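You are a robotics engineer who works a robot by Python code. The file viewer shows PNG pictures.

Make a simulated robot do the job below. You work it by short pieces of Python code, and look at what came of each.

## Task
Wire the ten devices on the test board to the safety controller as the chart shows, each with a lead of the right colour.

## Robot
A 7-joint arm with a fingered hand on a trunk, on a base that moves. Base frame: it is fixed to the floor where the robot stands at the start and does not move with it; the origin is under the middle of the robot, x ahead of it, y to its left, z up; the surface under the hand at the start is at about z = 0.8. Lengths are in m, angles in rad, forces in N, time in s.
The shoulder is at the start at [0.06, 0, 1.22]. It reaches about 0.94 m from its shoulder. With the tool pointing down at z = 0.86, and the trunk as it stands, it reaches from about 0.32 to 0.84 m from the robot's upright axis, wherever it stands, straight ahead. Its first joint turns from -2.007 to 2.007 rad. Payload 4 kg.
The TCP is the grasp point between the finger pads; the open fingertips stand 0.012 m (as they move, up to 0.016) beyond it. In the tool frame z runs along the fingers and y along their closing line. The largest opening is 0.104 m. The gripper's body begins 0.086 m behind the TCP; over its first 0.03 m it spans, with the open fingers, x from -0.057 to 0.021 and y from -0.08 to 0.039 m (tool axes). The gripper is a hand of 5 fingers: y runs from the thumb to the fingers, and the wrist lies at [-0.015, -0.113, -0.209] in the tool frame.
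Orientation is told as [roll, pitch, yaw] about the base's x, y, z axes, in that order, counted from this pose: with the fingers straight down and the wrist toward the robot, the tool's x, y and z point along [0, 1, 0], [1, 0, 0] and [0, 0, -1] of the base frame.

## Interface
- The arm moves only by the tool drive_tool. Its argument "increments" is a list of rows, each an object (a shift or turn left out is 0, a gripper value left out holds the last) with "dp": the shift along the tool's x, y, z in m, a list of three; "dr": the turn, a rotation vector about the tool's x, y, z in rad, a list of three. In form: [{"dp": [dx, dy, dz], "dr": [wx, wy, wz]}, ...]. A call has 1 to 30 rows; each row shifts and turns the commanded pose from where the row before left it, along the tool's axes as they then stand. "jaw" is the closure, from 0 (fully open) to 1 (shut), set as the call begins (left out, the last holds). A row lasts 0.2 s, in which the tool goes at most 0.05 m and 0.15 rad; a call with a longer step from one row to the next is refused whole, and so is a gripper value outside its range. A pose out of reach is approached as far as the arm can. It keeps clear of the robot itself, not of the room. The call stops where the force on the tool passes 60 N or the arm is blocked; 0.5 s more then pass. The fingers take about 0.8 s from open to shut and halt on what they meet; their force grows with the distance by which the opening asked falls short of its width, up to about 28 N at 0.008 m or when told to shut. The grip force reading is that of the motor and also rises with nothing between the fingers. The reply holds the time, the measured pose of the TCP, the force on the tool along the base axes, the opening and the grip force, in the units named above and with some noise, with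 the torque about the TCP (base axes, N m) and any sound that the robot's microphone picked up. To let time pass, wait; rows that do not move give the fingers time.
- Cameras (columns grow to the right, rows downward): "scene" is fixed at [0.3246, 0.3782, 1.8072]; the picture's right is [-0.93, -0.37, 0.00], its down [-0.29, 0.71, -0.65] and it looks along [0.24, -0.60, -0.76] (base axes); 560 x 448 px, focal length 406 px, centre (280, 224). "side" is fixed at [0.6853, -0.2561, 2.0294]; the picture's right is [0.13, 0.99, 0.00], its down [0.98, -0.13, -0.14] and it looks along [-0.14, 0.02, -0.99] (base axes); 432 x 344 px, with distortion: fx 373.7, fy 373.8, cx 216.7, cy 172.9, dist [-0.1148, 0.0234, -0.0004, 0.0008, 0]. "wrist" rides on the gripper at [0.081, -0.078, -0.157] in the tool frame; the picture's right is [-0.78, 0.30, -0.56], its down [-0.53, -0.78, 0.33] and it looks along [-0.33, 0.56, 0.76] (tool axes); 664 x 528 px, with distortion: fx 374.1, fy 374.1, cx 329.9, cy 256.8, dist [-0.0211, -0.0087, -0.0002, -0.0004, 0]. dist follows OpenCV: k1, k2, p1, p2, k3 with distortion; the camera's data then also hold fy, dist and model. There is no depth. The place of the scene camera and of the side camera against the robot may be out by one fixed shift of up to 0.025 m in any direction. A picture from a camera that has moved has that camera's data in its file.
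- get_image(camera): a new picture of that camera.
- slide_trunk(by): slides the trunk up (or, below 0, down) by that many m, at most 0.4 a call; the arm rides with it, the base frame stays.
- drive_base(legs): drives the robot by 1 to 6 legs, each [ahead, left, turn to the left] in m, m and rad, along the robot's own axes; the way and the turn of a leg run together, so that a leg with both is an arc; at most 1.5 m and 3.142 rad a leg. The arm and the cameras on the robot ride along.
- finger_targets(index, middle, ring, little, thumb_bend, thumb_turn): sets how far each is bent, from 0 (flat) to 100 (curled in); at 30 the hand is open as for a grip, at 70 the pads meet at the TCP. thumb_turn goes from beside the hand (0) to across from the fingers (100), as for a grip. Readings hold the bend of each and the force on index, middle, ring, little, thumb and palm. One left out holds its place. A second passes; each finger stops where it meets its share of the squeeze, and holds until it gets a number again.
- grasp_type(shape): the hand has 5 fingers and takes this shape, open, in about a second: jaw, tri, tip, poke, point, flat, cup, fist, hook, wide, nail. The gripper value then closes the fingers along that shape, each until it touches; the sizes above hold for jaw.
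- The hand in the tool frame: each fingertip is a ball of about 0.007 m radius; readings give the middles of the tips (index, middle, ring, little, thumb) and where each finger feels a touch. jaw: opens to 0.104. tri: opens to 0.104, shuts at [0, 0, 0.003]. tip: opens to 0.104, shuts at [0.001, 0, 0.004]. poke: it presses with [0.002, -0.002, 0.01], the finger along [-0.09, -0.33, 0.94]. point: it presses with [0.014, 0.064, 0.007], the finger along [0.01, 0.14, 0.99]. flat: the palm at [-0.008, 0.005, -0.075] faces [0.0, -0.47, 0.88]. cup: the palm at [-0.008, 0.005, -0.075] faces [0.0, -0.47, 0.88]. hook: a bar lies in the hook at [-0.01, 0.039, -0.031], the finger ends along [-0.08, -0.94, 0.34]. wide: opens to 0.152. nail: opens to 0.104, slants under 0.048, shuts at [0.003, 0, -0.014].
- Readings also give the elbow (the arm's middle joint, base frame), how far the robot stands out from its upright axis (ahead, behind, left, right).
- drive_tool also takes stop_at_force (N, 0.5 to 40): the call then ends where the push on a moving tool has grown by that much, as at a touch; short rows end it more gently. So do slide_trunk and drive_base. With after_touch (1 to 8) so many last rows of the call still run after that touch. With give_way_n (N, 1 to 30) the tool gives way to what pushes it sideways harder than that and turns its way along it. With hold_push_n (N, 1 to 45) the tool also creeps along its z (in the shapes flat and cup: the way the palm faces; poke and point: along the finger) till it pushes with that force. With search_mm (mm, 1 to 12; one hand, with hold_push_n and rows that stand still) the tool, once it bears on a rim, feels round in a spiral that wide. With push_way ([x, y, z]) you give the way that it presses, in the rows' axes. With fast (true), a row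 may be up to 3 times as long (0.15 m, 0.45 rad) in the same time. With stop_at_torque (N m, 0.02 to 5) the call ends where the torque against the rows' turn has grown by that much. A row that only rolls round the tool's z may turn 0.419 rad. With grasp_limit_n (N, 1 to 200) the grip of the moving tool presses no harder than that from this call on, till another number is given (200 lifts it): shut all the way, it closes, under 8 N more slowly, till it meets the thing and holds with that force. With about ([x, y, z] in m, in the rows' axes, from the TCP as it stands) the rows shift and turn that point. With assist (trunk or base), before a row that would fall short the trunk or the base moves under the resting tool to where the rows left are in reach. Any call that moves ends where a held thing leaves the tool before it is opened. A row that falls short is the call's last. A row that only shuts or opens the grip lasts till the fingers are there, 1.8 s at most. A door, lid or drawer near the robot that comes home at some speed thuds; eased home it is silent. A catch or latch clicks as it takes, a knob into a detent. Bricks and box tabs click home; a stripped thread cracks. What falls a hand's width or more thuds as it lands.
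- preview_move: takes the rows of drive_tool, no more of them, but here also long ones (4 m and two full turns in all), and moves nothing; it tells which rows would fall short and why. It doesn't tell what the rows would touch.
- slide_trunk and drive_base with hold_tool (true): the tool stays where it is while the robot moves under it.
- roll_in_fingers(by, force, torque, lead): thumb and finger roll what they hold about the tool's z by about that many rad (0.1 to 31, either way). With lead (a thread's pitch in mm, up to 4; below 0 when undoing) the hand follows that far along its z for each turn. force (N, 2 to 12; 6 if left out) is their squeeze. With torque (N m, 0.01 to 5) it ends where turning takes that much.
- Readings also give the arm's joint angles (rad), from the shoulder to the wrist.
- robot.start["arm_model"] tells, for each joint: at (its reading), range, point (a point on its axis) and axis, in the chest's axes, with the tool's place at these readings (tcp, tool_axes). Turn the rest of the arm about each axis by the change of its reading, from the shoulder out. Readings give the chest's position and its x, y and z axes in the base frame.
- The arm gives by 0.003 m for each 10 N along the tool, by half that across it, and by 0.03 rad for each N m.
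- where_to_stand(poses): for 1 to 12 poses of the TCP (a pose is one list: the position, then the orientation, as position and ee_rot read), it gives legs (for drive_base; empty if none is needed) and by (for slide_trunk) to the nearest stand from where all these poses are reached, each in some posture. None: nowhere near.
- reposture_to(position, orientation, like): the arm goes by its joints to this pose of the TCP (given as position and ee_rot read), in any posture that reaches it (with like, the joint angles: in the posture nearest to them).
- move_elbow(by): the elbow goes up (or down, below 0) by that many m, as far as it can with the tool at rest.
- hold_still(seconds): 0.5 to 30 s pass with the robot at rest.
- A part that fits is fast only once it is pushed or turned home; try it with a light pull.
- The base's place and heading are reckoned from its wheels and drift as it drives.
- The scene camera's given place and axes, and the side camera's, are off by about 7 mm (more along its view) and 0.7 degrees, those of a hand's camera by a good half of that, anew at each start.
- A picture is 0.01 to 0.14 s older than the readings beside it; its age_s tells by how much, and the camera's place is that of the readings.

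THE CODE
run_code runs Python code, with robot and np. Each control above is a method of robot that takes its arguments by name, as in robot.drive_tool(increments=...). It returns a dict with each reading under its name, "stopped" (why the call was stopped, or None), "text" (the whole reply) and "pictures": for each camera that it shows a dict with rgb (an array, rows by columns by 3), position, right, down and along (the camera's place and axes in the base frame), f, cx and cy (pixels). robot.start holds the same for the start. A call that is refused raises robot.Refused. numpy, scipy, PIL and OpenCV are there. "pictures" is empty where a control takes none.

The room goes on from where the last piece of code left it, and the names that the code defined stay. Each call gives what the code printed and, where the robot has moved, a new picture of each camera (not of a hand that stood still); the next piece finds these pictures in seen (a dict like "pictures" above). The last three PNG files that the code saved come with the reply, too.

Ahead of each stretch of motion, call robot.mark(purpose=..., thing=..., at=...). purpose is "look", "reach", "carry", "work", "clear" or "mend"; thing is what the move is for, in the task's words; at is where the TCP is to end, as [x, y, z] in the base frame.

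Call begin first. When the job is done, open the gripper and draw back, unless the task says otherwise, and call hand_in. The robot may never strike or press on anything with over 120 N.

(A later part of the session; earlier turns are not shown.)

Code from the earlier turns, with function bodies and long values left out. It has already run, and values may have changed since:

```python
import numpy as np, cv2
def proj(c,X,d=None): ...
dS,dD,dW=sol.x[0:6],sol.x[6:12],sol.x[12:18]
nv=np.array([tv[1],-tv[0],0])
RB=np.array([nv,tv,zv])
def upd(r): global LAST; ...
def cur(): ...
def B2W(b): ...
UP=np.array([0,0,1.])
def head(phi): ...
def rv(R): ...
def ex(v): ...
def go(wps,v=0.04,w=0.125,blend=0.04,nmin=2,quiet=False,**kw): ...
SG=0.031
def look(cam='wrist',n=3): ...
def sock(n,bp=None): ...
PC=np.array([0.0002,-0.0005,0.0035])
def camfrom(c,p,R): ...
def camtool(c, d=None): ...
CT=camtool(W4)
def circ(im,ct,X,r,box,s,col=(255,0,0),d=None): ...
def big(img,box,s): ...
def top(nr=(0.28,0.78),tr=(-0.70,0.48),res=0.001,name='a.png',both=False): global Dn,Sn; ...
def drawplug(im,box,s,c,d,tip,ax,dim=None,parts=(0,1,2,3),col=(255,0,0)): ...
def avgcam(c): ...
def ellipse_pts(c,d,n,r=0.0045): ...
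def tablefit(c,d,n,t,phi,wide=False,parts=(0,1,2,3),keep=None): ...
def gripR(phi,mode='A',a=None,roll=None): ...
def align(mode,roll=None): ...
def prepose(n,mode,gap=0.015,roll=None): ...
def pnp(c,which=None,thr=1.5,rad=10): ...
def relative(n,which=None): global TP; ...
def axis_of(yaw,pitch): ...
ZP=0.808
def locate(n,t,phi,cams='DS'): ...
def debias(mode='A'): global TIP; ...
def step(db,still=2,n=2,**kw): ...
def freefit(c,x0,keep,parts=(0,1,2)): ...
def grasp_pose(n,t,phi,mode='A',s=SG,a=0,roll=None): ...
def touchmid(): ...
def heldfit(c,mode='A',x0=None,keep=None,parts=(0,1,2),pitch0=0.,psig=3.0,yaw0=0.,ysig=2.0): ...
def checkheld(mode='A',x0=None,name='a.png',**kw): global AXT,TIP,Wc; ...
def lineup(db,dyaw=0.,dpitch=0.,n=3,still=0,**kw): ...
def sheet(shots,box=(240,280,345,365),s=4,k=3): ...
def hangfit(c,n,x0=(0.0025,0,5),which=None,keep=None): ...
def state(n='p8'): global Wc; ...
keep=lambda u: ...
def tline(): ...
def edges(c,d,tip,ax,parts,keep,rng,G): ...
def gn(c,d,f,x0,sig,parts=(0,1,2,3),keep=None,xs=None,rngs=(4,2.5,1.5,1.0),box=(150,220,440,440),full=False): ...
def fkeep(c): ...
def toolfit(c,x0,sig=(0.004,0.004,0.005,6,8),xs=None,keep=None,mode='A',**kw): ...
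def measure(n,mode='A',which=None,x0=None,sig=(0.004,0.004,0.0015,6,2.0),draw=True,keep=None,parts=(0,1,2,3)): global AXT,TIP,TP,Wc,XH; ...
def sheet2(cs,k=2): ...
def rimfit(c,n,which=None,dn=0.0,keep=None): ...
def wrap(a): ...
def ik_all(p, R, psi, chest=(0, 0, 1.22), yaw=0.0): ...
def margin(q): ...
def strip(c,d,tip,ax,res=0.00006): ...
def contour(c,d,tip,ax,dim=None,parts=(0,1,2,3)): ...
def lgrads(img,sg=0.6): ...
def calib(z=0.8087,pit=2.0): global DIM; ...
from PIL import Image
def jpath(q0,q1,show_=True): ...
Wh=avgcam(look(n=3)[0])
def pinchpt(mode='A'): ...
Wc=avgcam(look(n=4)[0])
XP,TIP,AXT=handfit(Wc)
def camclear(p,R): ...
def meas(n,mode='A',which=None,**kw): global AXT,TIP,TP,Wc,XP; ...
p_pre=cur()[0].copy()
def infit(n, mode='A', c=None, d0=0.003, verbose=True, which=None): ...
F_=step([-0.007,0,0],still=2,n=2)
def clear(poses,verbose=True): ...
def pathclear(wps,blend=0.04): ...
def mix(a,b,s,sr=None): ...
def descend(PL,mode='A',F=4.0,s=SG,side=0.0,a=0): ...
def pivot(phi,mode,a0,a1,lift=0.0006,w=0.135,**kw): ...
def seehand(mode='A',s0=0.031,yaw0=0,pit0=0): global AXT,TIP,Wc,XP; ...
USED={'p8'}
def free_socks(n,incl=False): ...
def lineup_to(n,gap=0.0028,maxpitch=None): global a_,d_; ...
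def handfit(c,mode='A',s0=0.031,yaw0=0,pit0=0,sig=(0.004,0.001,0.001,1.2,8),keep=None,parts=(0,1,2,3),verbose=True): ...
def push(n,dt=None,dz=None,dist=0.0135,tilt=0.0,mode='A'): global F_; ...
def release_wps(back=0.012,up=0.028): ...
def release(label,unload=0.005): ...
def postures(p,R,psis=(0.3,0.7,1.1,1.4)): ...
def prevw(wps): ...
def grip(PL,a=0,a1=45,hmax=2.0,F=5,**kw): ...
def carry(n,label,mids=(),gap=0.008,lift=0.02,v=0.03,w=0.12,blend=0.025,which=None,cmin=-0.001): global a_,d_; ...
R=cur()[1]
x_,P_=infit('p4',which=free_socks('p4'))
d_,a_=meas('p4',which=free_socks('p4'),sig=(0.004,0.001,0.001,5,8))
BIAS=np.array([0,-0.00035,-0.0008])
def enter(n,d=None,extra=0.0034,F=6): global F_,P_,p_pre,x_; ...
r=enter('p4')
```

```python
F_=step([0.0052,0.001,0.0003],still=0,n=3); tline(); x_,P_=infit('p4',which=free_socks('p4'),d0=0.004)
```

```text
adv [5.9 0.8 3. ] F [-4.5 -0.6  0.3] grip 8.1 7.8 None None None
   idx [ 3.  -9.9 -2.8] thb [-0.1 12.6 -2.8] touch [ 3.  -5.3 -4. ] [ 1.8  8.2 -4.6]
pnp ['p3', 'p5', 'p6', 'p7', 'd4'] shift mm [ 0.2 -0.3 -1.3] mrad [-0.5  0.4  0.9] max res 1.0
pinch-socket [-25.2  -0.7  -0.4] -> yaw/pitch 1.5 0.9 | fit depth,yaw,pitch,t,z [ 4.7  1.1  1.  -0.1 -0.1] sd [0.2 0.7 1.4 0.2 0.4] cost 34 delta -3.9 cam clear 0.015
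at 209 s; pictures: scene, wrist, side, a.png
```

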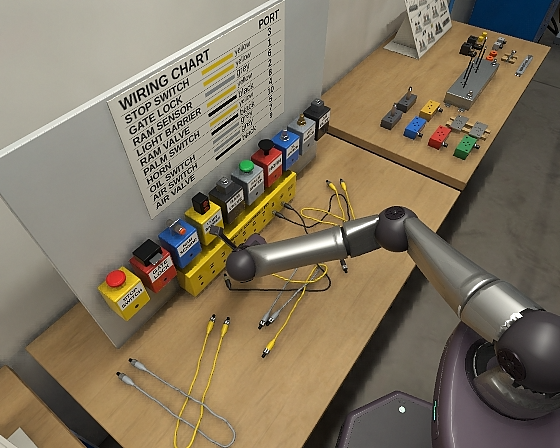

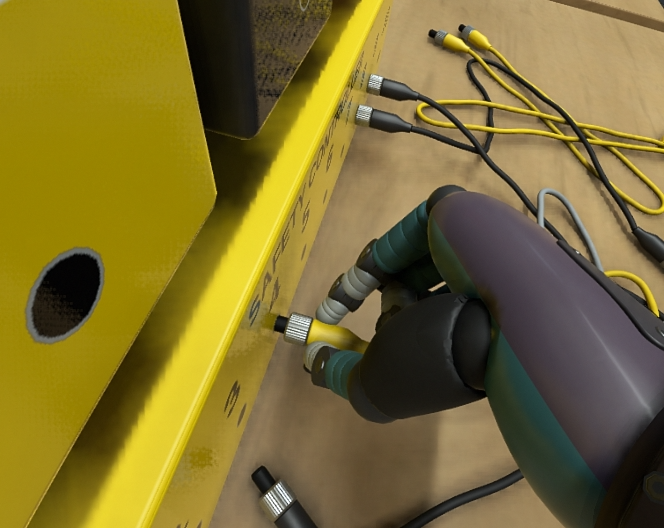

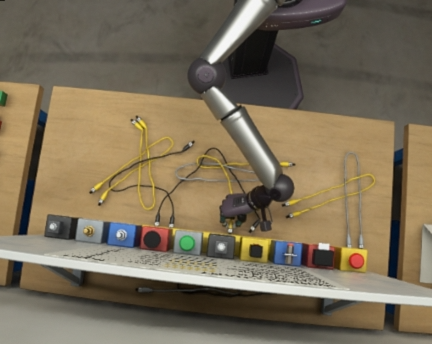

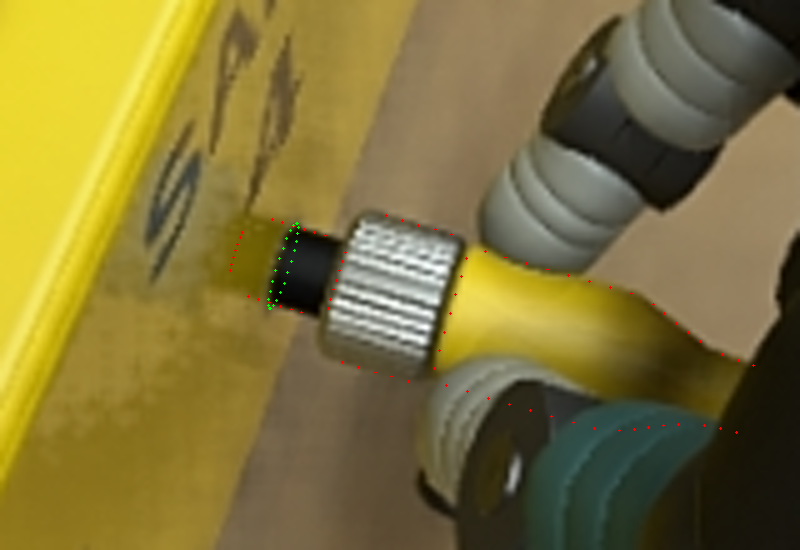

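```python
R=cur()[1]; p=cur()[0]
r=upd(robot.drive_tool(increments=[dict(dp=list(R.T@B2W(v))) for v in ([0.001,0,0],[0.0022,0.0002,0.0002],[0.0023,0,0],[0.0023,0,0],[0.0018,0,0])],jaw=1.0,grasp_limit_n=12,stop_at_force=16))
print('adv',(RB@(cur()[0]-p)*1e3).round(1),'F',(RB@np.array(r['ft_force'])).round(1),'grip',r['grip_force'],r['finger forces'],r['stopped'],'HEARD',r.get('heard')); tline()
x_,P_=infit('p4',which=free_socks('p4'),d0=0.01)
```

```text
adv [8.9 1.5 0.4] F [-10.3  -0.6   0.9] grip 12.3 [11.7, 0.0, 0.0, 0.0, 10.9, 0.0] None HEARD snap
   idx [ 3.2 -9.8 -1.6] thb [-0.8 11.6 -2.4] touch [ 3.  -6.2 -3.7] [-0.4  7.6 -4.5]
pnp ['p3', 'p5', 'd4'] shift mm [-1.  -0.6 -0.1] mrad [-0.7 -1.3 -0.5] max res 0.2
pinch-socket [-17.6  -1.1   0.1] -> yaw/pitch 3.5 -0.4 | fit depth,yaw,pitch,t,z [-0.2  3.7 -1.5  0.8 -0.1] sd [0.4 1.3 2.8 0.2 0.4] cost 62 delta -5.4 cam clear 0.007
at 210 s; pictures: scene, wrist, side, a.png
```

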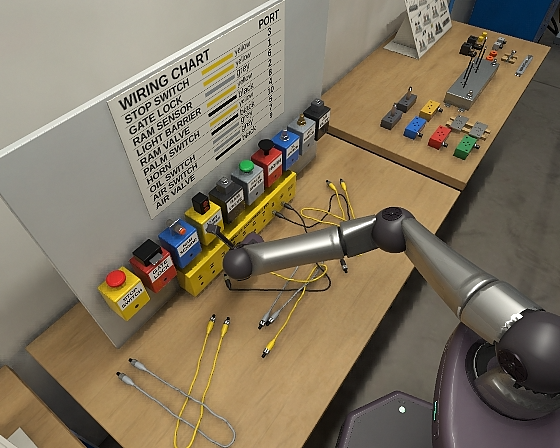

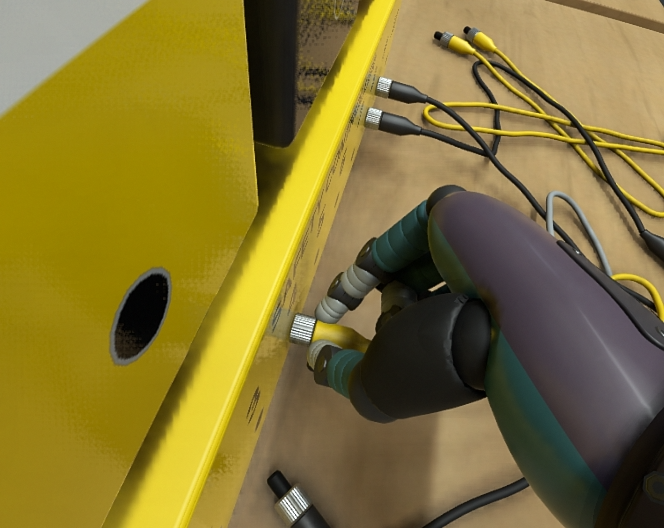

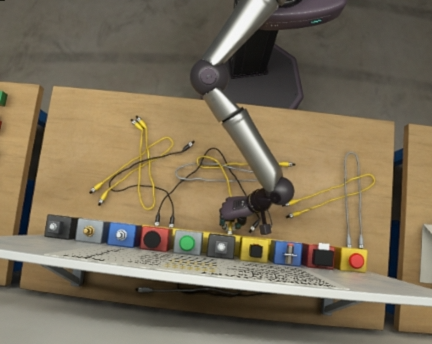

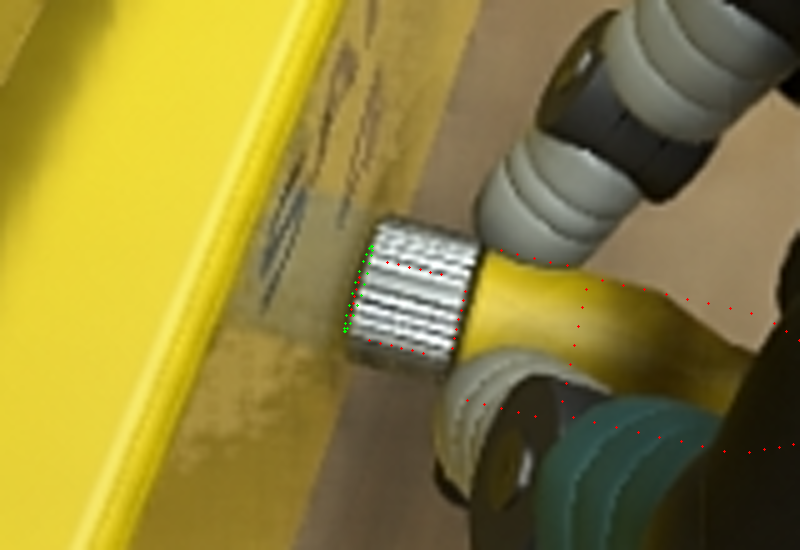

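```python
USED.add('p4'); top(both=True)
```

```text
at 210 s; pictures: a.png
```

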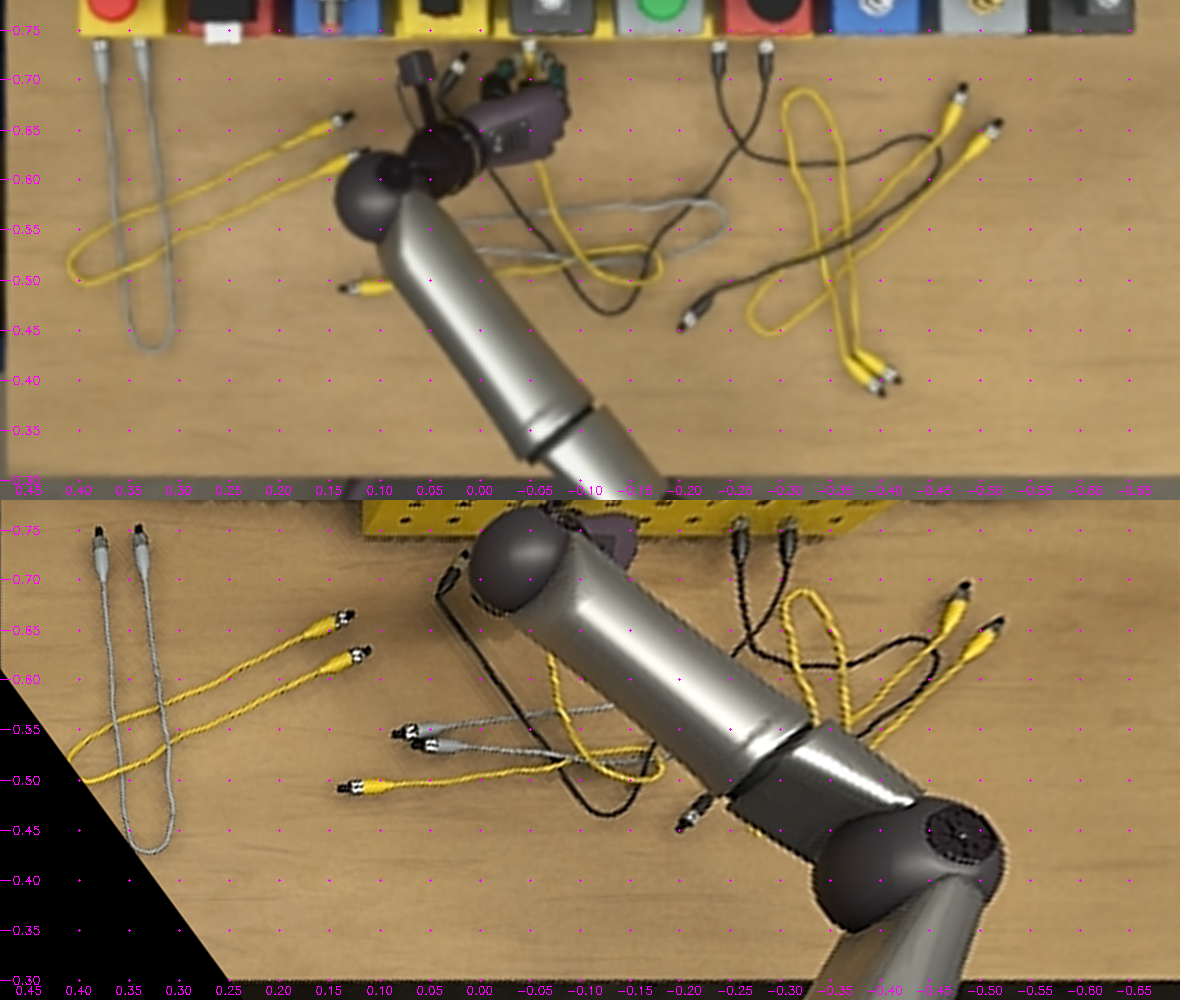

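```python
AT=35
def hoverlook(PL,mode='A',wide=False,a=AT,s=SG,others=()):
    global Wh
    Wh=avgcam(look()[0]); ct=camtool(Wh); ut=proj(ct,Wh['tips'][4],dW); ui=proj(ct,Wh['tips'][0],dW)
    keep=lambda u:(np.linalg.norm(u-ut,axis=1)>18)&(np.linalg.norm(u-ui,axis=1)>13)&~((u[:,0]>ut[0])&(u[:,1]>ut[1]-17)&(u[:,1]<ut[1]+45))&(u[:,0]<362)
    x,sc=tablefit(Wh,dW,*PL,wide=wide,keep=keep); print('plug',x.round(4),'score %.2f'%sc,'shift',((x-PL)*[1e3,1e3,1]).round(1))
    u0=proj(Wh,B2W([x[0],x[1],ZP])-0.025*head(x[2]),dW); u0=np.clip(u0,[100,85],[564,443])
    box=(int(u0[0]-100),int(u0[1]-85),int(u0[0]+100),int(u0[1]+85)); im=big(Wh['rgb'],box,4); drawplug(im,box,4,Wh,dW,B2W([x[0],x[1],ZP]),head(x[2]))
    for o in others:
        y,s2=tablefit(Wh,dW,*o,wide=True,keep=keep); print('other',y.round(4),'score %.2f'%s2); drawplug(im,box,4,Wh,dW,B2W([y[0],y[1],ZP]),head(y[2]),col=(0,0,255))
    g,R=grasp_pose(*x,mode,s=s,a=a)
    for k in (0,4): circ(im,Wh,g+R@Wh['tips'][k],0.0075,box,4,(0,255,0),dW)
    Image.fromarray(im).save('a.png'); return x
def hover_of(g,R,mode='A',h=0.04,back=0.0,side=0.25): return g+UP*h-R[:,1]*side*h-back*np.cross(R[:,1],-UP)*(-1)
PL=locate(0.546,0.088,97,'S'); PL2=locate(0.536,0.068,87,'S')
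g,R=grasp_pose(*PL,'A',a=AT); h=g+UP*0.035-head(PL[2])*0.012
print(RB@g,RB@h); postures(g,R)
w1=release_wps()[0]; w2=(B2W([0.62,0.0,0.895]),gripR(35,'A',34))
wps=[w1,w2,(h+UP*0.01,gripR(PL[2]-10,'A',AT)),(h,R)]
if pathclear(wps,0.03)>0.003:
    release('yellow lead, first plug')
    robot.mark(purpose='reach',thing='grey lead, first plug',at=[float(x) for x in g])
    wps[0]=release_wps()[0]
    r=go(wps,v=0.04,w=0.135,blend=0.03,jaw=0.72)
    PL=hoverlook(PL,'A',others=[PL2])
```

```text
S [5.460000e-01 8.700000e-02 1.001951e+02] 1.26
S [5.38000e-01 6.72000e-02 8.67254e+01] 1.07
[0.55238992 0.05448225 0.810746  ] [0.55451392 0.04267172 0.845746  ]
  psi 0.3 [([0.73, 1.33, 0.27, 1.59, -1.49, -0.55, 1.14], np.float64(1.06))]
  psi 0.7 [([0.99, 1.45, 0.6, 1.59, 1.31, 0.26, -1.94], np.float64(0.96)), ([0.99, 1.45, 0.6, 1.59, -1.83, -0.26, 1.2], np.float64(0.96))]
  psi 1.1 [([1.2, 1.64, 0.88, 1.59, -0.53, 0.11, -0.37], np.float64(0.75)), ([1.2, 1.64, 0.88, 1.59, 2.61, -0.11, 2.78], np.float64(0.23))]
  psi 1.4 [([1.32, 1.82, 1.07, 1.59, -1.36, 0.29, 0.27], np.float64(0.63)), ([1.32, 1.82, 1.07, 1.59, 1.78, -0.29, -2.87], np.float64(0.13))]
clearance [(('cam', 'devices'), 11), (('index', 'controller'), 23), (('thumb', 'controller'), 24)]
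rows 16 err mm [-0.9  0.3  0.6] deg 0.31
TCP(board) [0.5536 0.0429 0.8463] {'t': 215.6, 'stopped': None, 'ft_force': [0.0, 0.4, 0.9], 'moment': [0.01, 0.03, 0.02], 'finger_gap': 0.0307, 'grip_force': 0.1, 'finger forces': [0.1, 0.0, 0.1, 0.1, 0.0, 0.1], 'joint angles': [1.159, 1.456, 0.792, 1.656, 0.436, 0.138, -1.173]}
plug [5.46400e-01 8.68000e-02 9.88161e+01] score 0.90 shift [ 0.4 -0.3 -1.4]
other [5.36700e-01 6.76000e-02 8.30904e+01] score 0.51
at 216 s; pictures: scene, wrist, side, a.png
```

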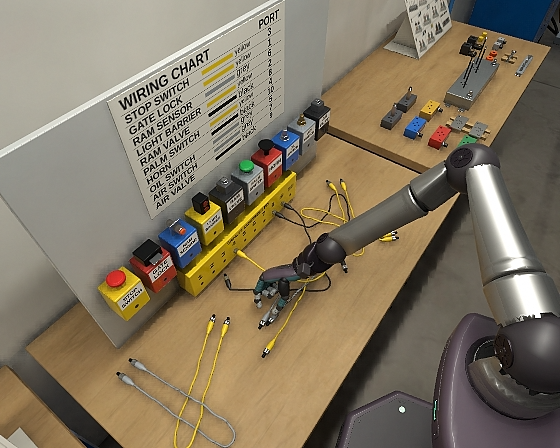

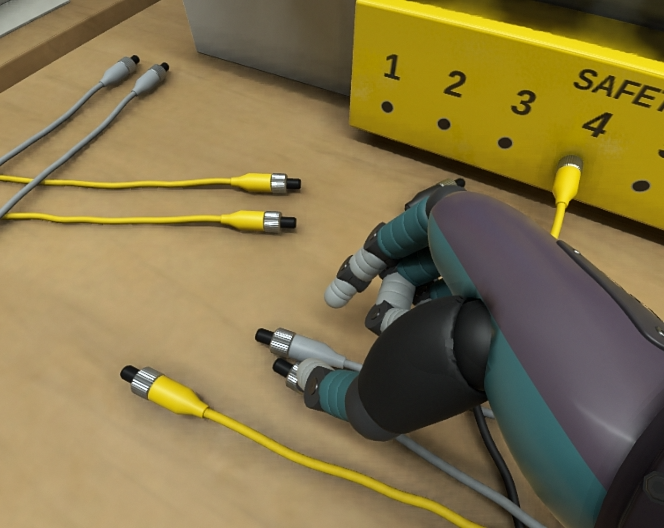

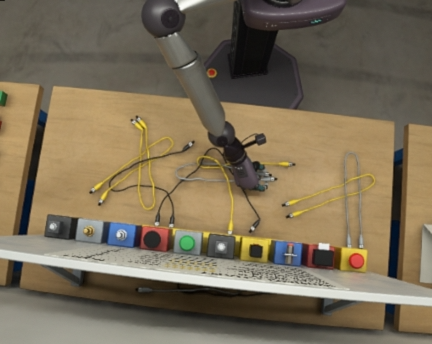

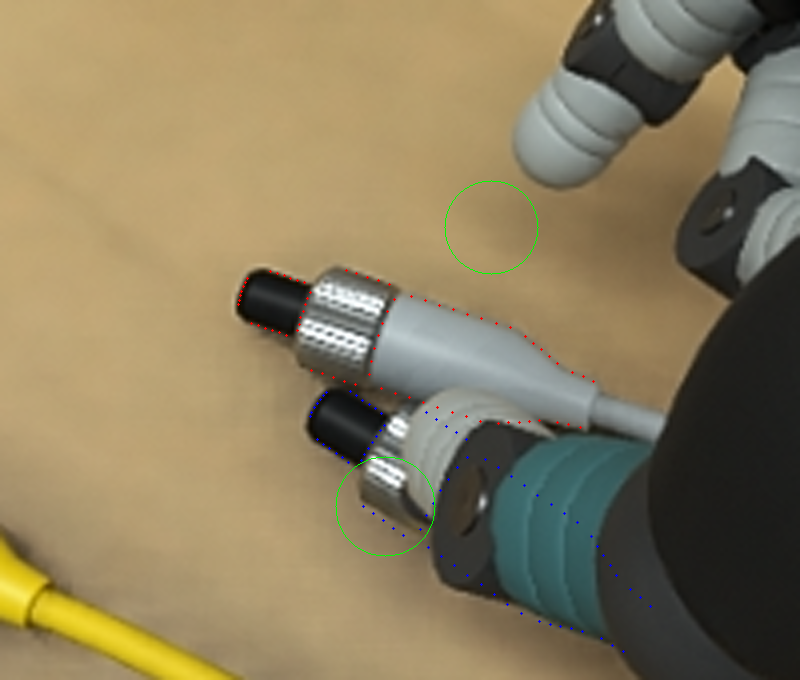

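```python
PL=np.array([0.5370,0.0675,84.5]); g,R=grasp_pose(*PL,'A',a=AT); off=cur()[0]-Wh['ap']; print(off)
Lv=-R[:,1]; hv=head(PL[2])
robot.mark(purpose='reach',thing='grey lead, first plug',at=[float(x) for x in g])
b_=g+off-0.013*hv+0.0022*Lv
r=go([(b_+UP*0.02,R),(b_+UP*0.0045,R),(g+off+UP*0.004+0.001*Lv,R),(g+off-UP*0.004+0.001*Lv,R)],v=0.005,blend=0.003,stop_at_force=5,jaw=0.80)
hh=((cur()[0]+cur()[1]@PC)[2]-ZP)*1e3; print('pinch above axis mm %.1f'%hh,(RB@(cur()[0]-g)*1e3).round(1),r.get('touch'),r['fingertips'][0],r['fingertips'][4])
Wh=avgcam(look()[0]); box=(220,270,380,380); im=big(Wh['rgb'],box,5); Image.fromarray(im).save('a.png')
```

```text
[ 0.00016242  0.00014784 -0.00015181]
rows 16 err mm [-0.2 -2.4  6.5] deg 0.17
TCP(board) [0.5333 0.0324 0.8131] {'t': 219.4, 'stopped': "stopped in row 16: the force on the tool changed by as much as was asked; the commanded pose now lies on the row's line, as far along as the tool got", 'ft_force': [0.2, 0.0, 0.4], 'moment': [0.02, -0.01, -0.01], 'finger_gap': 0.0215, 'grip_force': 0.0, 'finger forces': [0.1, 0.0, 0.0, 0.0, 0.4, 0.1], 'joint angles': [1.381, 1.724, 0.934, 1.789, 0.405, -0.25, -1.295]}
pinch above axis mm 2.4 [-1.  -2.1  2.4] [None, None, None, None, [-0.0065, -0.0198, 0.0121]] [-0.0001, 0.0181, 0.0037] [0.0004, -0.0181, 0.0033]
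at 219 s; pictures: scene, wrist, side, a.png
```

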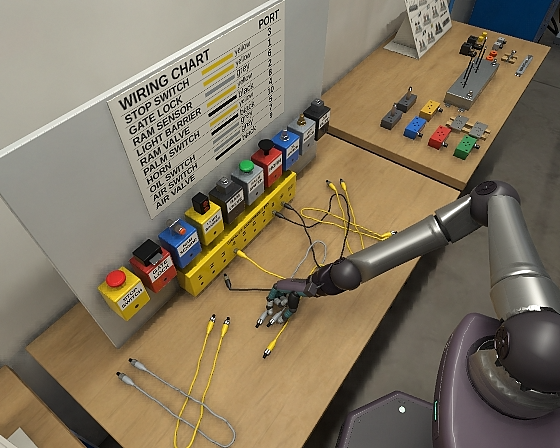

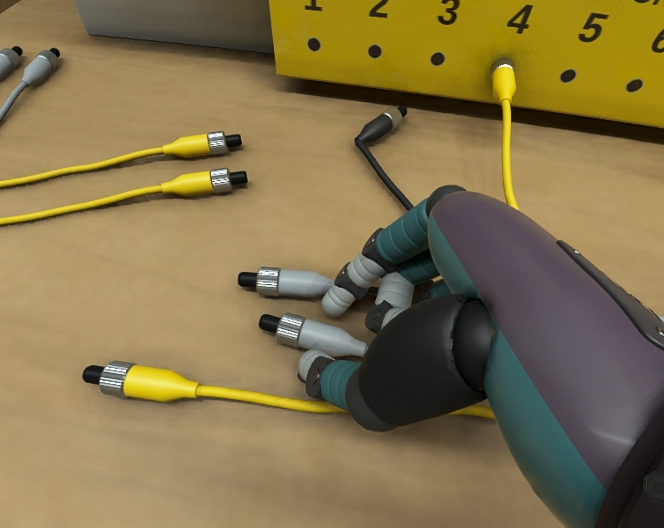

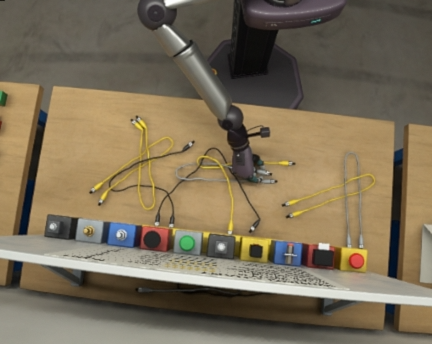

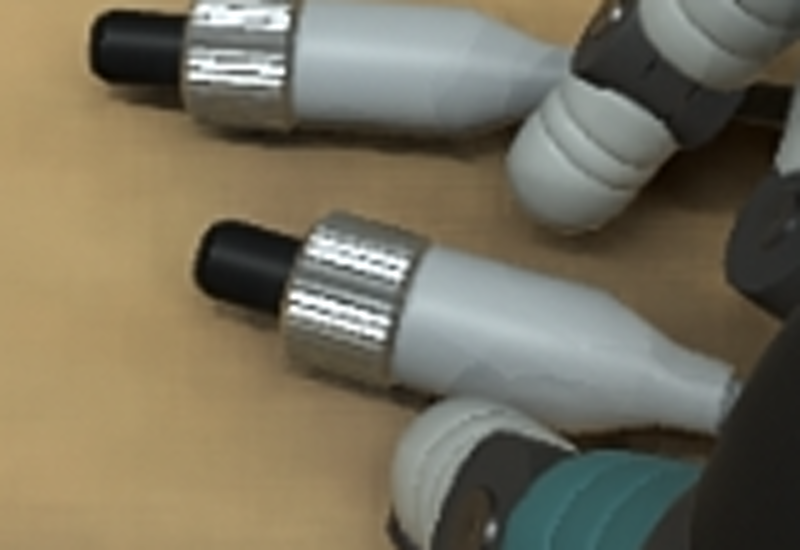

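```python
HS=(0.004,0.001,0.001,4,8)
def seehand(mode='A',s0=0.031,yaw0=0,pit0=0,sig=HS):
    global Wc,XP,TIP,AXT
    Wc=avgcam(look(n=4)[0]); XP,TIP,AXT=handfit(Wc,mode,s0=s0,yaw0=yaw0,pit0=pit0,sig=sig)
    box=(220,270,380,380); im=big(Wc['rgb'],box,5); drawplug(im,box,5,CT,dW,TIP,AXT); Image.fromarray(im).save('a.png')
def pinch(limit=8):
    r=upd(robot.drive_tool(increments=[dict(dp=[0,0,0])],jaw=1.0,grasp_limit_n=limit)); print('gap',r['finger_gap'],'grip',r['grip_force'],r['finger forces']); tline()
    if touchmid() is None or r['finger_gap']<0.004: print('no plug between the tips'); return False
    seehand(); return True
def carry(n,label,mids=(),gap=0.007,lift=0.02,v=0.03,w=0.12,blend=0.025,which=None,cmin=-0.001):
    global d_,a_
    pp,Rp=prepose(n,'A',gap); p0,R0=cur(); wps=[(p0+UP*lift,R0@ex(rv(R0.T@Rp)*0.03))]
    for b,s in mids: wps.append((B2W(b),R0@ex(rv(R0.T@Rp)*s)))
    wps+=[(pp-0.014*nv+UP*0.004,Rp),(pp,Rp)]
    c1=pathclear(wps,blend); c2=clear([(pp+(gap+0.011)*nv,Rp)])
    if c1<0.003 or c2<cmin: print('too close, not moved'); return None
    robot.mark(purpose='carry',thing=label,at=[float(x) for x in pp])
    r=go(wps,v=v,w=w,blend=blend); tline()
    if r['stopped'] or touchmid() is None: print('LOST or stopped'); return None
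    d_,a_=meas(n,which=which or free_socks(n,True),sig=HS); return r
if pinch() and abs(XP[3])<10 and XP[2]>-0.0062:
    r=carry('p5','grey lead, first plug, to port 5',mids=[((0.57,0.0,0.875),0.35),((0.64,-0.085,0.88),0.9)])
```

```text
gap 0.0128 grip 7.6 [5.5, 0.1, 0.0, 0.0, 5.9, 0.1]
   idx [  1.6 -13.4  -1.9] thb [ 1.7 12.4 -2.5] touch [ 2.8 -7.1 -4. ] [ 1.9  5.5 -2.8]
hand: s,L,U,yaw,pitch [33.  -0.2 -3.7  2.5  0.2] spread [0.  0.  0.  0.  0.1] 8 prior LU [-0.8 -4.6] yaw 0.4 delta -3.1 cost 16
clearance [(('little', 'table'), 20), (('index', 'table'), 37), (('thumb', 'table'), 41)]
clearance [(('cam', 'devices'), 29), (('index', 'controller'), 32), (('thumb', 'controller'), 33)]
rows 16 err mm [-0.9  1.2 -2.3] deg 0.24
TCP(board) [ 0.6973 -0.0942  0.8474] {'t': 224.6, 'stopped': None, 'ft_force': [-0.1, 0.2, 0.4], 'moment': [-0.01, 0.0, 0.0], 'finger_gap': 0.01, 'grip_force': 8.4, 'finger forces': [6.3, 0.0, 0.0, 0.1, 6.5, 0.1], 'joint angles': [0.93, 1.902, 1.386, 1.311, 0.466, -1.471, -0.478]}
   idx [  3.  -12.9  -3.3] thb [ 3.7 10.7 -1.5] touch [ 2.7 -9.5 -4. ] [ 2.6  6.1 -2.6]
pnp ['p5', 'p6', 'p7', 'p10', 'd5'] shift mm [-0.4  0.7 -0.2] mrad [ 1.5  1.5 -0.4] max res 0.5
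hand: s,L,U,yaw,pitch [32.3 -0.5 -3.9 -1.2  0.6] spread [0. 0. 0. 0. 0.] 8 prior LU [-1.7 -4.1] yaw -1.5 delta -2.3 cost 17
socket - tip [6.5 0.8 2.4] yaw/pitch [-3.7  0.5] cam clear 0.042
at 225 s; pictures: scene, wrist, side, a.png
```

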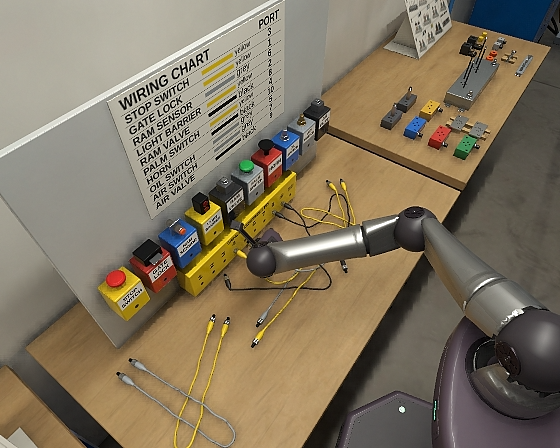

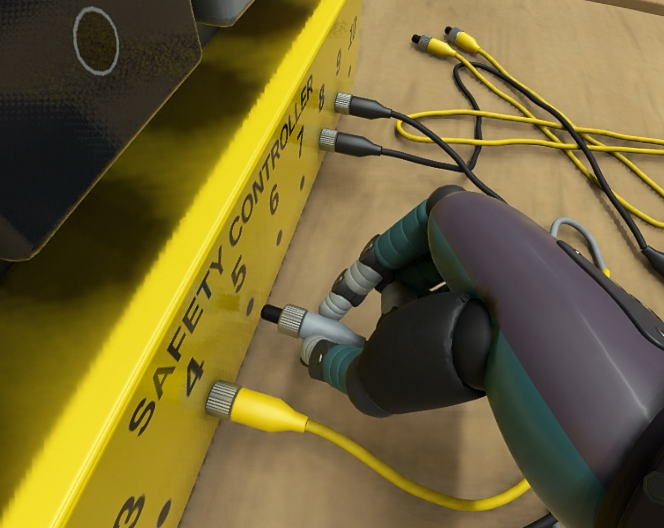

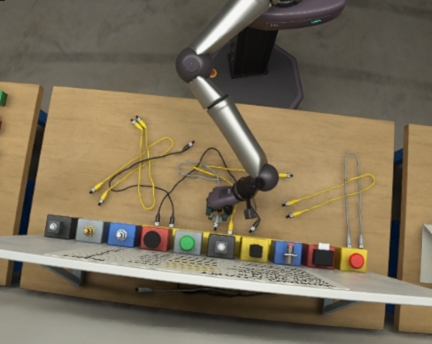

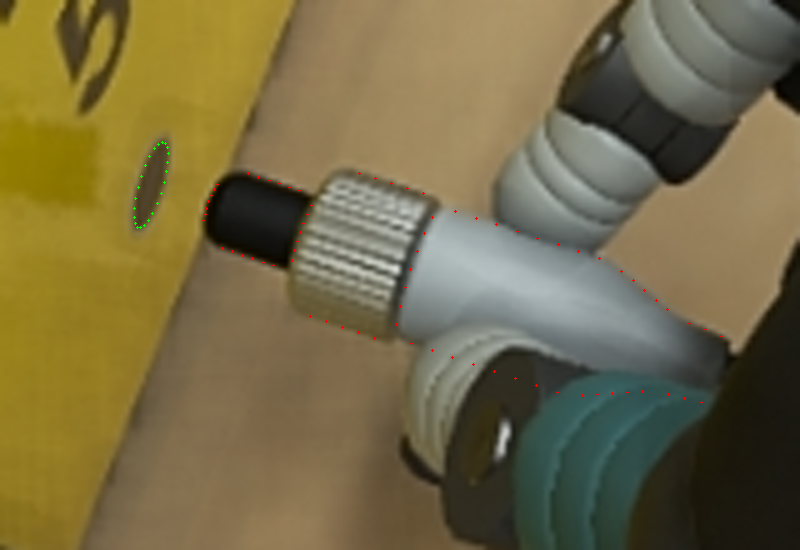

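```python
def lineup_to(n,gap=0.0024):
    global d_,a_
    p,R=TP; left=d_[0]+0.011; room=camclear(p,R)+0.004-left-0.004 if n[0]=='p' else 1.0
    dyaw=-(a_[0]+1.0); dyaw=0 if abs(dyaw)<1.2 else dyaw; room+=0.09*np.radians(dyaw); dp=-(a_[1]+0.5); dp=0 if abs(dp)<1.2 else dp
    if dp<0: dp=-min(-dp,max(0,np.degrees(room/0.195)))
    if room<0: dp=max(dp,np.degrees(-room/0.195))
    print('dyaw %.1f dpitch %.1f'%(dyaw,dp)); d=d_+BIAS
    r=lineup([d[0]-gap,d[1],d[2]],dyaw=dyaw,dpitch=dp,n=2+int(max(abs(dyaw),abs(dp))/6)); tline()
    d_,a_=meas(n,which=free_socks(n),sig=HS); return r
def home(n,lim=12):
    global F_
    dt=float(np.clip(-0.5*(P_[1]-0.028*np.radians(x_[1])),-0.003,0.003))+0.0003; dz=float(np.clip(-0.5*(P_[2]-0.028*np.radians(x_[2])),-0.003,0.003))+0.0003
    p,R=cur(); d1=max(0.002,0.0063-x_[0])
    r=upd(robot.drive_tool(increments=[dict(dp=list(R.T@B2W(v))) for v in ([d1*0.25,dt*0.5,dz*0.5],[d1*0.4,dt*0.5,dz*0.5],[d1*0.35,0,0])]))
    F_=RB@np.array(r['ft_force']); print('half way: dt %.1f dz %.1f'%(dt*1e3,dz*1e3),'adv',(RB@(cur()[0]-p)*1e3).round(1),'F',F_.round(1)); tline()
    if F_[0]<-7.5 or touchmid() is None or r['stopped']: print('too hard, look first'); return False
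    r=upd(robot.drive_tool(increments=[dict(dp=list(R.T@B2W(v))) for v in ([0.001,0,0],[0.0022,0.0002,0.0002],[0.0023,0,0],[0.0023,0,0],[0.0018,0,0])],jaw=1.0,grasp_limit_n=lim,stop_at_force=16))
    F_=RB@np.array(r['ft_force']); print('adv',(RB@(cur()[0]-p)*1e3).round(1),'F',F_.round(1),'grip',r['grip_force'],r['stopped'],'HEARD',r.get('heard')); tline()
    c=look(n=2)[0]; Image.fromarray(big(c['rgb'],(220,270,380,380),5)).save('a.png')
    ok=r.get('heard') is not None and 'snap' in str(r.get('heard'))
    if ok: USED.add(n)
    return ok
def insert(n,label,line=True):
    robot.mark(purpose='work',thing=label,at=[float(x) for x in cur()[0]+B2W(d_+[0.011,0,0])])
    if line: lineup_to(n)
    d=d_+BIAS
    if np.abs(d[1:]).max()>0.003 or np.abs(a_).max()>5 or not 0.0005<d[0]<0.006: print('not lined up'); return False
    r=enter(n)
    if x_[0]<0.0007 or np.abs(x_[3:]).max()>0.0006 or F_[0]<-4.2 or r['stopped']: print('not in the mouth'); return False
    return home(n)
ok=insert('p5','grey lead, first plug, into port 5'); print(ok)
```

```text
dyaw 2.7 dpitch 0.0
   idx [  3.  -12.9  -3.3] thb [ 2.  10.8 -1.8] touch [ 2.2 -7.5 -4.4] [ 1.6  6.1 -3.6]
pnp ['p3', 'p6', 'p7', 'p10', 'd5'] shift mm [-0.9  0.6 -0.5] mrad [ 1.9  0.6 -0.8] max res 0.4
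hand: s,L,U,yaw,pitch [32.8 -0.2 -3.5 -0.6  0.4] spread [0.  0.  0.1 0.  0.1] 7 prior LU [-0.7 -5.4] yaw 3.5 delta -3.7 cost 16
socket - tip [ 2.4 -0.1 -0.1] yaw/pitch [-0.7  0.1] cam clear 0.041
entered: adv [ 3.7 -1.5  0.2] F [-3.7  0.5  0.6] None
   idx [  3.  -12.9  -3.3] thb [ 0.6 10.6 -2.4] touch [ 2.6 -8.1 -3.9] [ 0.5  6.1 -3.6]
pnp ['p6', 'p7', 'p10', 'd5'] shift mm [-0.9  0.5 -1.2] mrad [ 1.5  0.4 -0.4] max res 0.6
pinch-socket [-31.6  -1.4  -1.9] -> yaw/pitch 2.5 3.4 | fit depth,yaw,pitch,t,z [-0.6  3.7 -2.   2.7 -0.4] sd [0.4 1.1 2.2 0.2 0.6] cost 13 delta -2.5 cam clear 0.036
not in the mouth
False
at 227 s; pictures: scene, wrist, side, a.png
```

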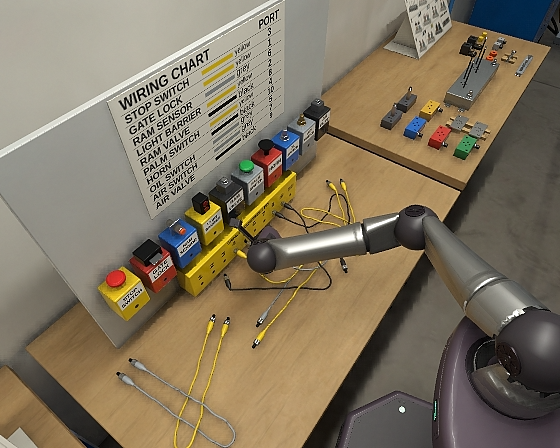

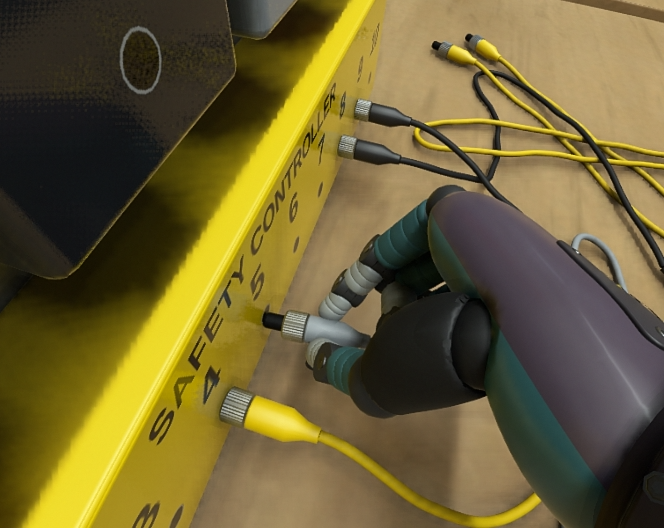

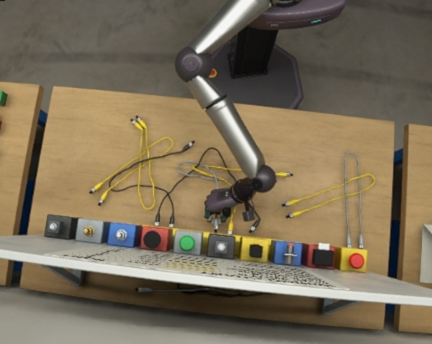

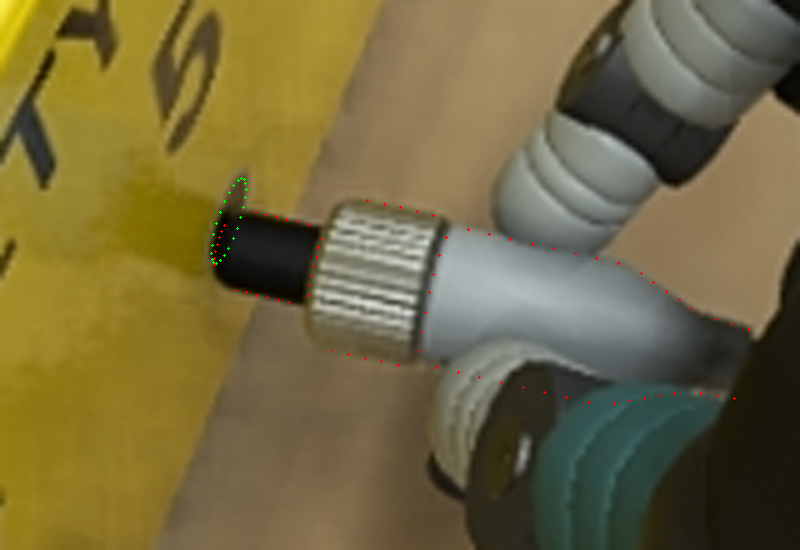

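```python
c_=avgcam(look(n=4)[0]); xr=rimfit(c_,'p5',which=free_socks('p5')); Image.fromarray(c_['drawn']).save('b.png')
d_,a_=meas('p5',which=free_socks('p5'),sig=HS)
robot.mark(purpose='mend',thing='grey lead, first plug, at port 5',at=[float(x) for x in cur()[0]-0.003*nv])
r=lineup([-0.0036,-0.0015,-xr[2]],n=2); tline()
d_,a_=meas('p5',which=free_socks('p5'),sig=HS)
```

```text
pnp ['p6', 'p7', 'p10', 'd5'] shift mm [-0.9  0.5 -1.2] mrad [ 1.7  0.5 -0.5] max res 0.7
tip on face at [-0.   2.9 -0.   5.8  1.8] [0.  0.2 0.4 0.4 0.8] 33.0 {0: (0.15, 12), 1: (0.18, 10), 2: (0.5, 7), 3: (0.16, 5), 4: (0.34, 7), 5: (0.11, 7), 7: (0.43, 7)}
pnp ['p6', 'p7', 'p10', 'd5'] shift mm [-0.9  0.5 -1.2] mrad [ 1.7  0.5 -0.5] max res 0.7
hand: s,L,U,yaw,pitch [32.  -0.3 -4.6  6.2  2.4] spread [0.  0.  0.1 0.  0.1] 8 prior LU [-1.  -4.7] yaw 7.7 delta -2.5 cost 24
socket - tip [-0.2 -2.7  0.6] yaw/pitch [6.  2.1] cam clear 0.036
   idx [  3.1 -12.1  -2. ] thb [ 1.4 12.1 -2.2] touch [ 3.1 -7.4 -4.6] [ 2.   5.6 -3.2]
pnp ['p6', 'p7', 'p10', 'd5'] shift mm [-0.3  1.   0.3] mrad [ 0.9 -1.7  0.2] max res 0.8
hand: s,L,U,yaw,pitch [33.7 -0.3 -4.4  7.4 11. ] spread [0.3 0.5 1.1 0.6 1. ] 8 prior LU [-0.9 -5.8] yaw 5.5 delta -4.9 cost 39
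socket - tip [ 0.4 -3.1 -4.5] yaw/pitch [ 7.1 10.8] cam clear 0.039
at 228 s; pictures: scene, wrist, side, b.png, a.png
```

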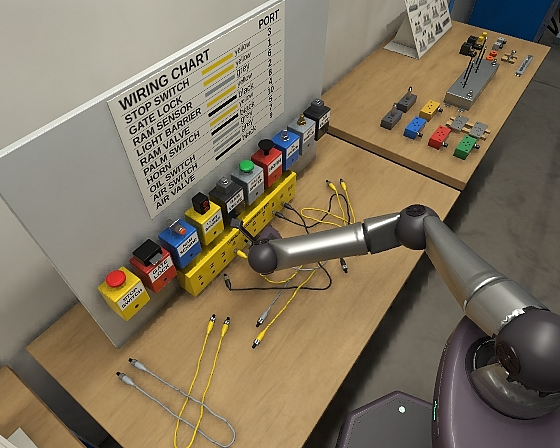

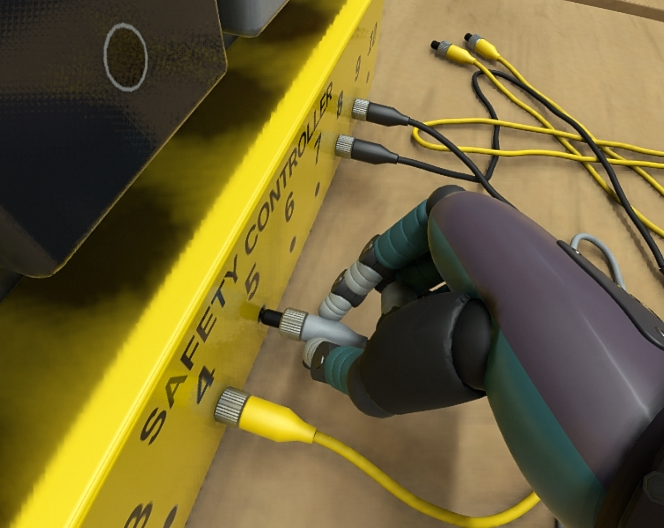

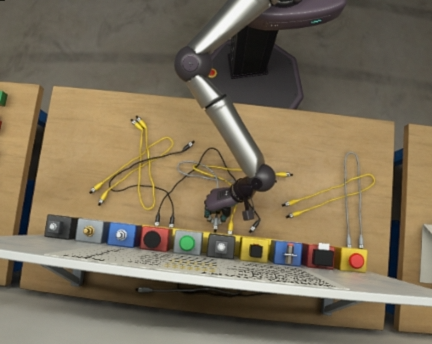

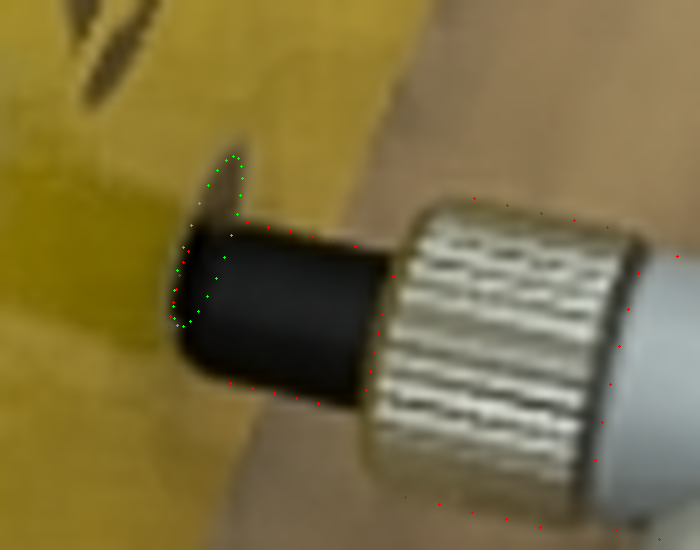

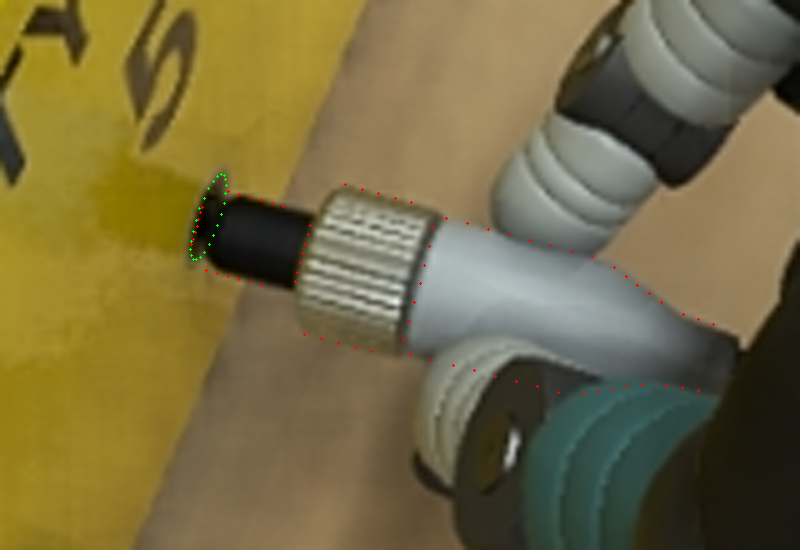

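```python
def meas(n,mode='A',which=None,sig=HS,pit0=None,**kw):
    global Wc,TIP,AXT,XP,TP
    Wc=avgcam(look(n=4)[0]); p,R,o=pnp(Wc,which or free_socks(n)); TP=(p,R)
    el=ellipse_pts(camfrom(Wc,p,R),dW,n)[1]; k0=fkeep(Wc)
    kp=lambda u:k0(u)&(np.linalg.norm(u[:,None,:]-el[None],axis=2).min(1)>3.0)
    XP,TIP,AXT=handfit(Wc,mode,s0=XP[0],yaw0=XP[3],pit0=XP[4] if pit0 is None else pit0,sig=sig,keep=kp,**kw)
    d=RB@(sock(n)-(p+R@TIP)); a=np.degrees(RB@R@AXT)[1:]
    print('socket - tip',(d*1e3).round(1),'yaw/pitch',a.round(1),'cam clear %.3f'%camclear(p,R))
    box=(220,270,380,380); im=big(Wc['rgb'],box,5); drawplug(im,box,5,CT,dW,TIP,AXT)
    for u in el: cv2.circle(im,(int((u[0]-box[0])*5),int((u[1]-box[1])*5)),1,(0,255,0),-1)
    Wc['drawn']=im; Image.fromarray(im).save('a.png'); return d,a
XP[0]=0.0325; d_,a_=meas('p5',sig=(0.001,0.001,0.001,4,3),pit0=1.5)
```

```text
pnp ['p6', 'p7', 'p10', 'd5'] shift mm [-0.3  1.   0.2] mrad [ 0.9 -1.6  0.2] max res 0.8
hand: s,L,U,yaw,pitch [32.6 -0.3 -4.9  1.9 -0.3] spread [0.  0.  0.  0.1 0.1] 8 prior LU [-0.9 -5.8] yaw 5.5 delta -4.9 cost 27
socket - tip [0.7 0.  2.6] yaw/pitch [ 1.9 -0.4] cam clear 0.039
at 228 s; pictures: a.png
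```

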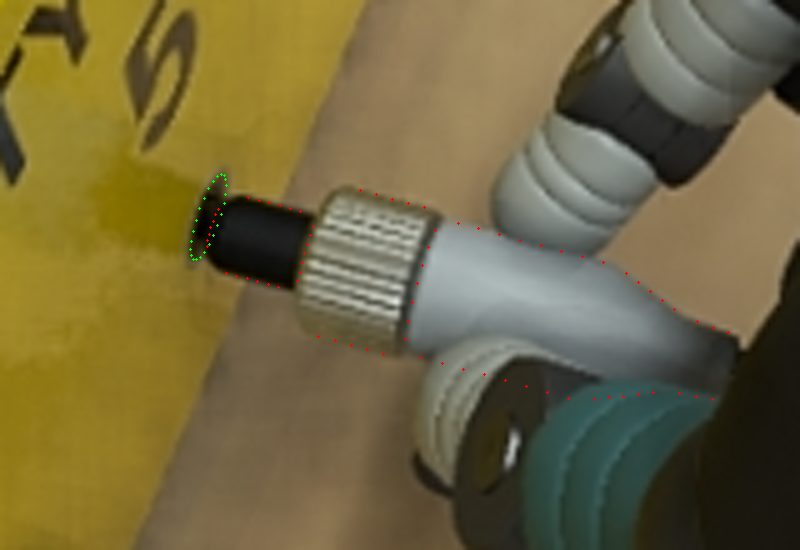

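```python
robot.mark(purpose='work',thing='grey lead, first plug, into port 5',at=[float(x) for x in cur()[0]+B2W([0.012,0,0])])
r=enter('p5',d=[0.0009,-0.0012,0.0009])
ok=False
if not (x_[0]<0.0007 or np.abs(x_[3:]).max()>0.0006 or F_[0]<-4.2 or r['stopped']): ok=home('p5')
print(ok)
```

```text
entered: adv [ 3.6 -1.3  0.1] F [-5.8 -0.   0.8] None
   idx [  3.1 -12.1  -2. ] thb [ 0.4 10.6 -3.2] touch [ 2.3 -8.5 -4. ] [ 0.6  6.  -4.3]
pnp ['p6', 'p7', 'p10', 'd5'] shift mm [-0.8  0.7 -0. ] mrad [ 2.3  1.  -0.8] max res 0.7
pinch-socket [-31.   -3.9  -2.4] -> yaw/pitch 7.2 4.4 | fit depth,yaw,pitch,t,z [ 0.1  2.3  2.  -1.4  0.1] sd [0.2 0.8 1.5 0.2 0.4] cost 10 delta -4.1 cam clear 0.035
False
at 230 s; pictures: scene, wrist, side, a.png
```

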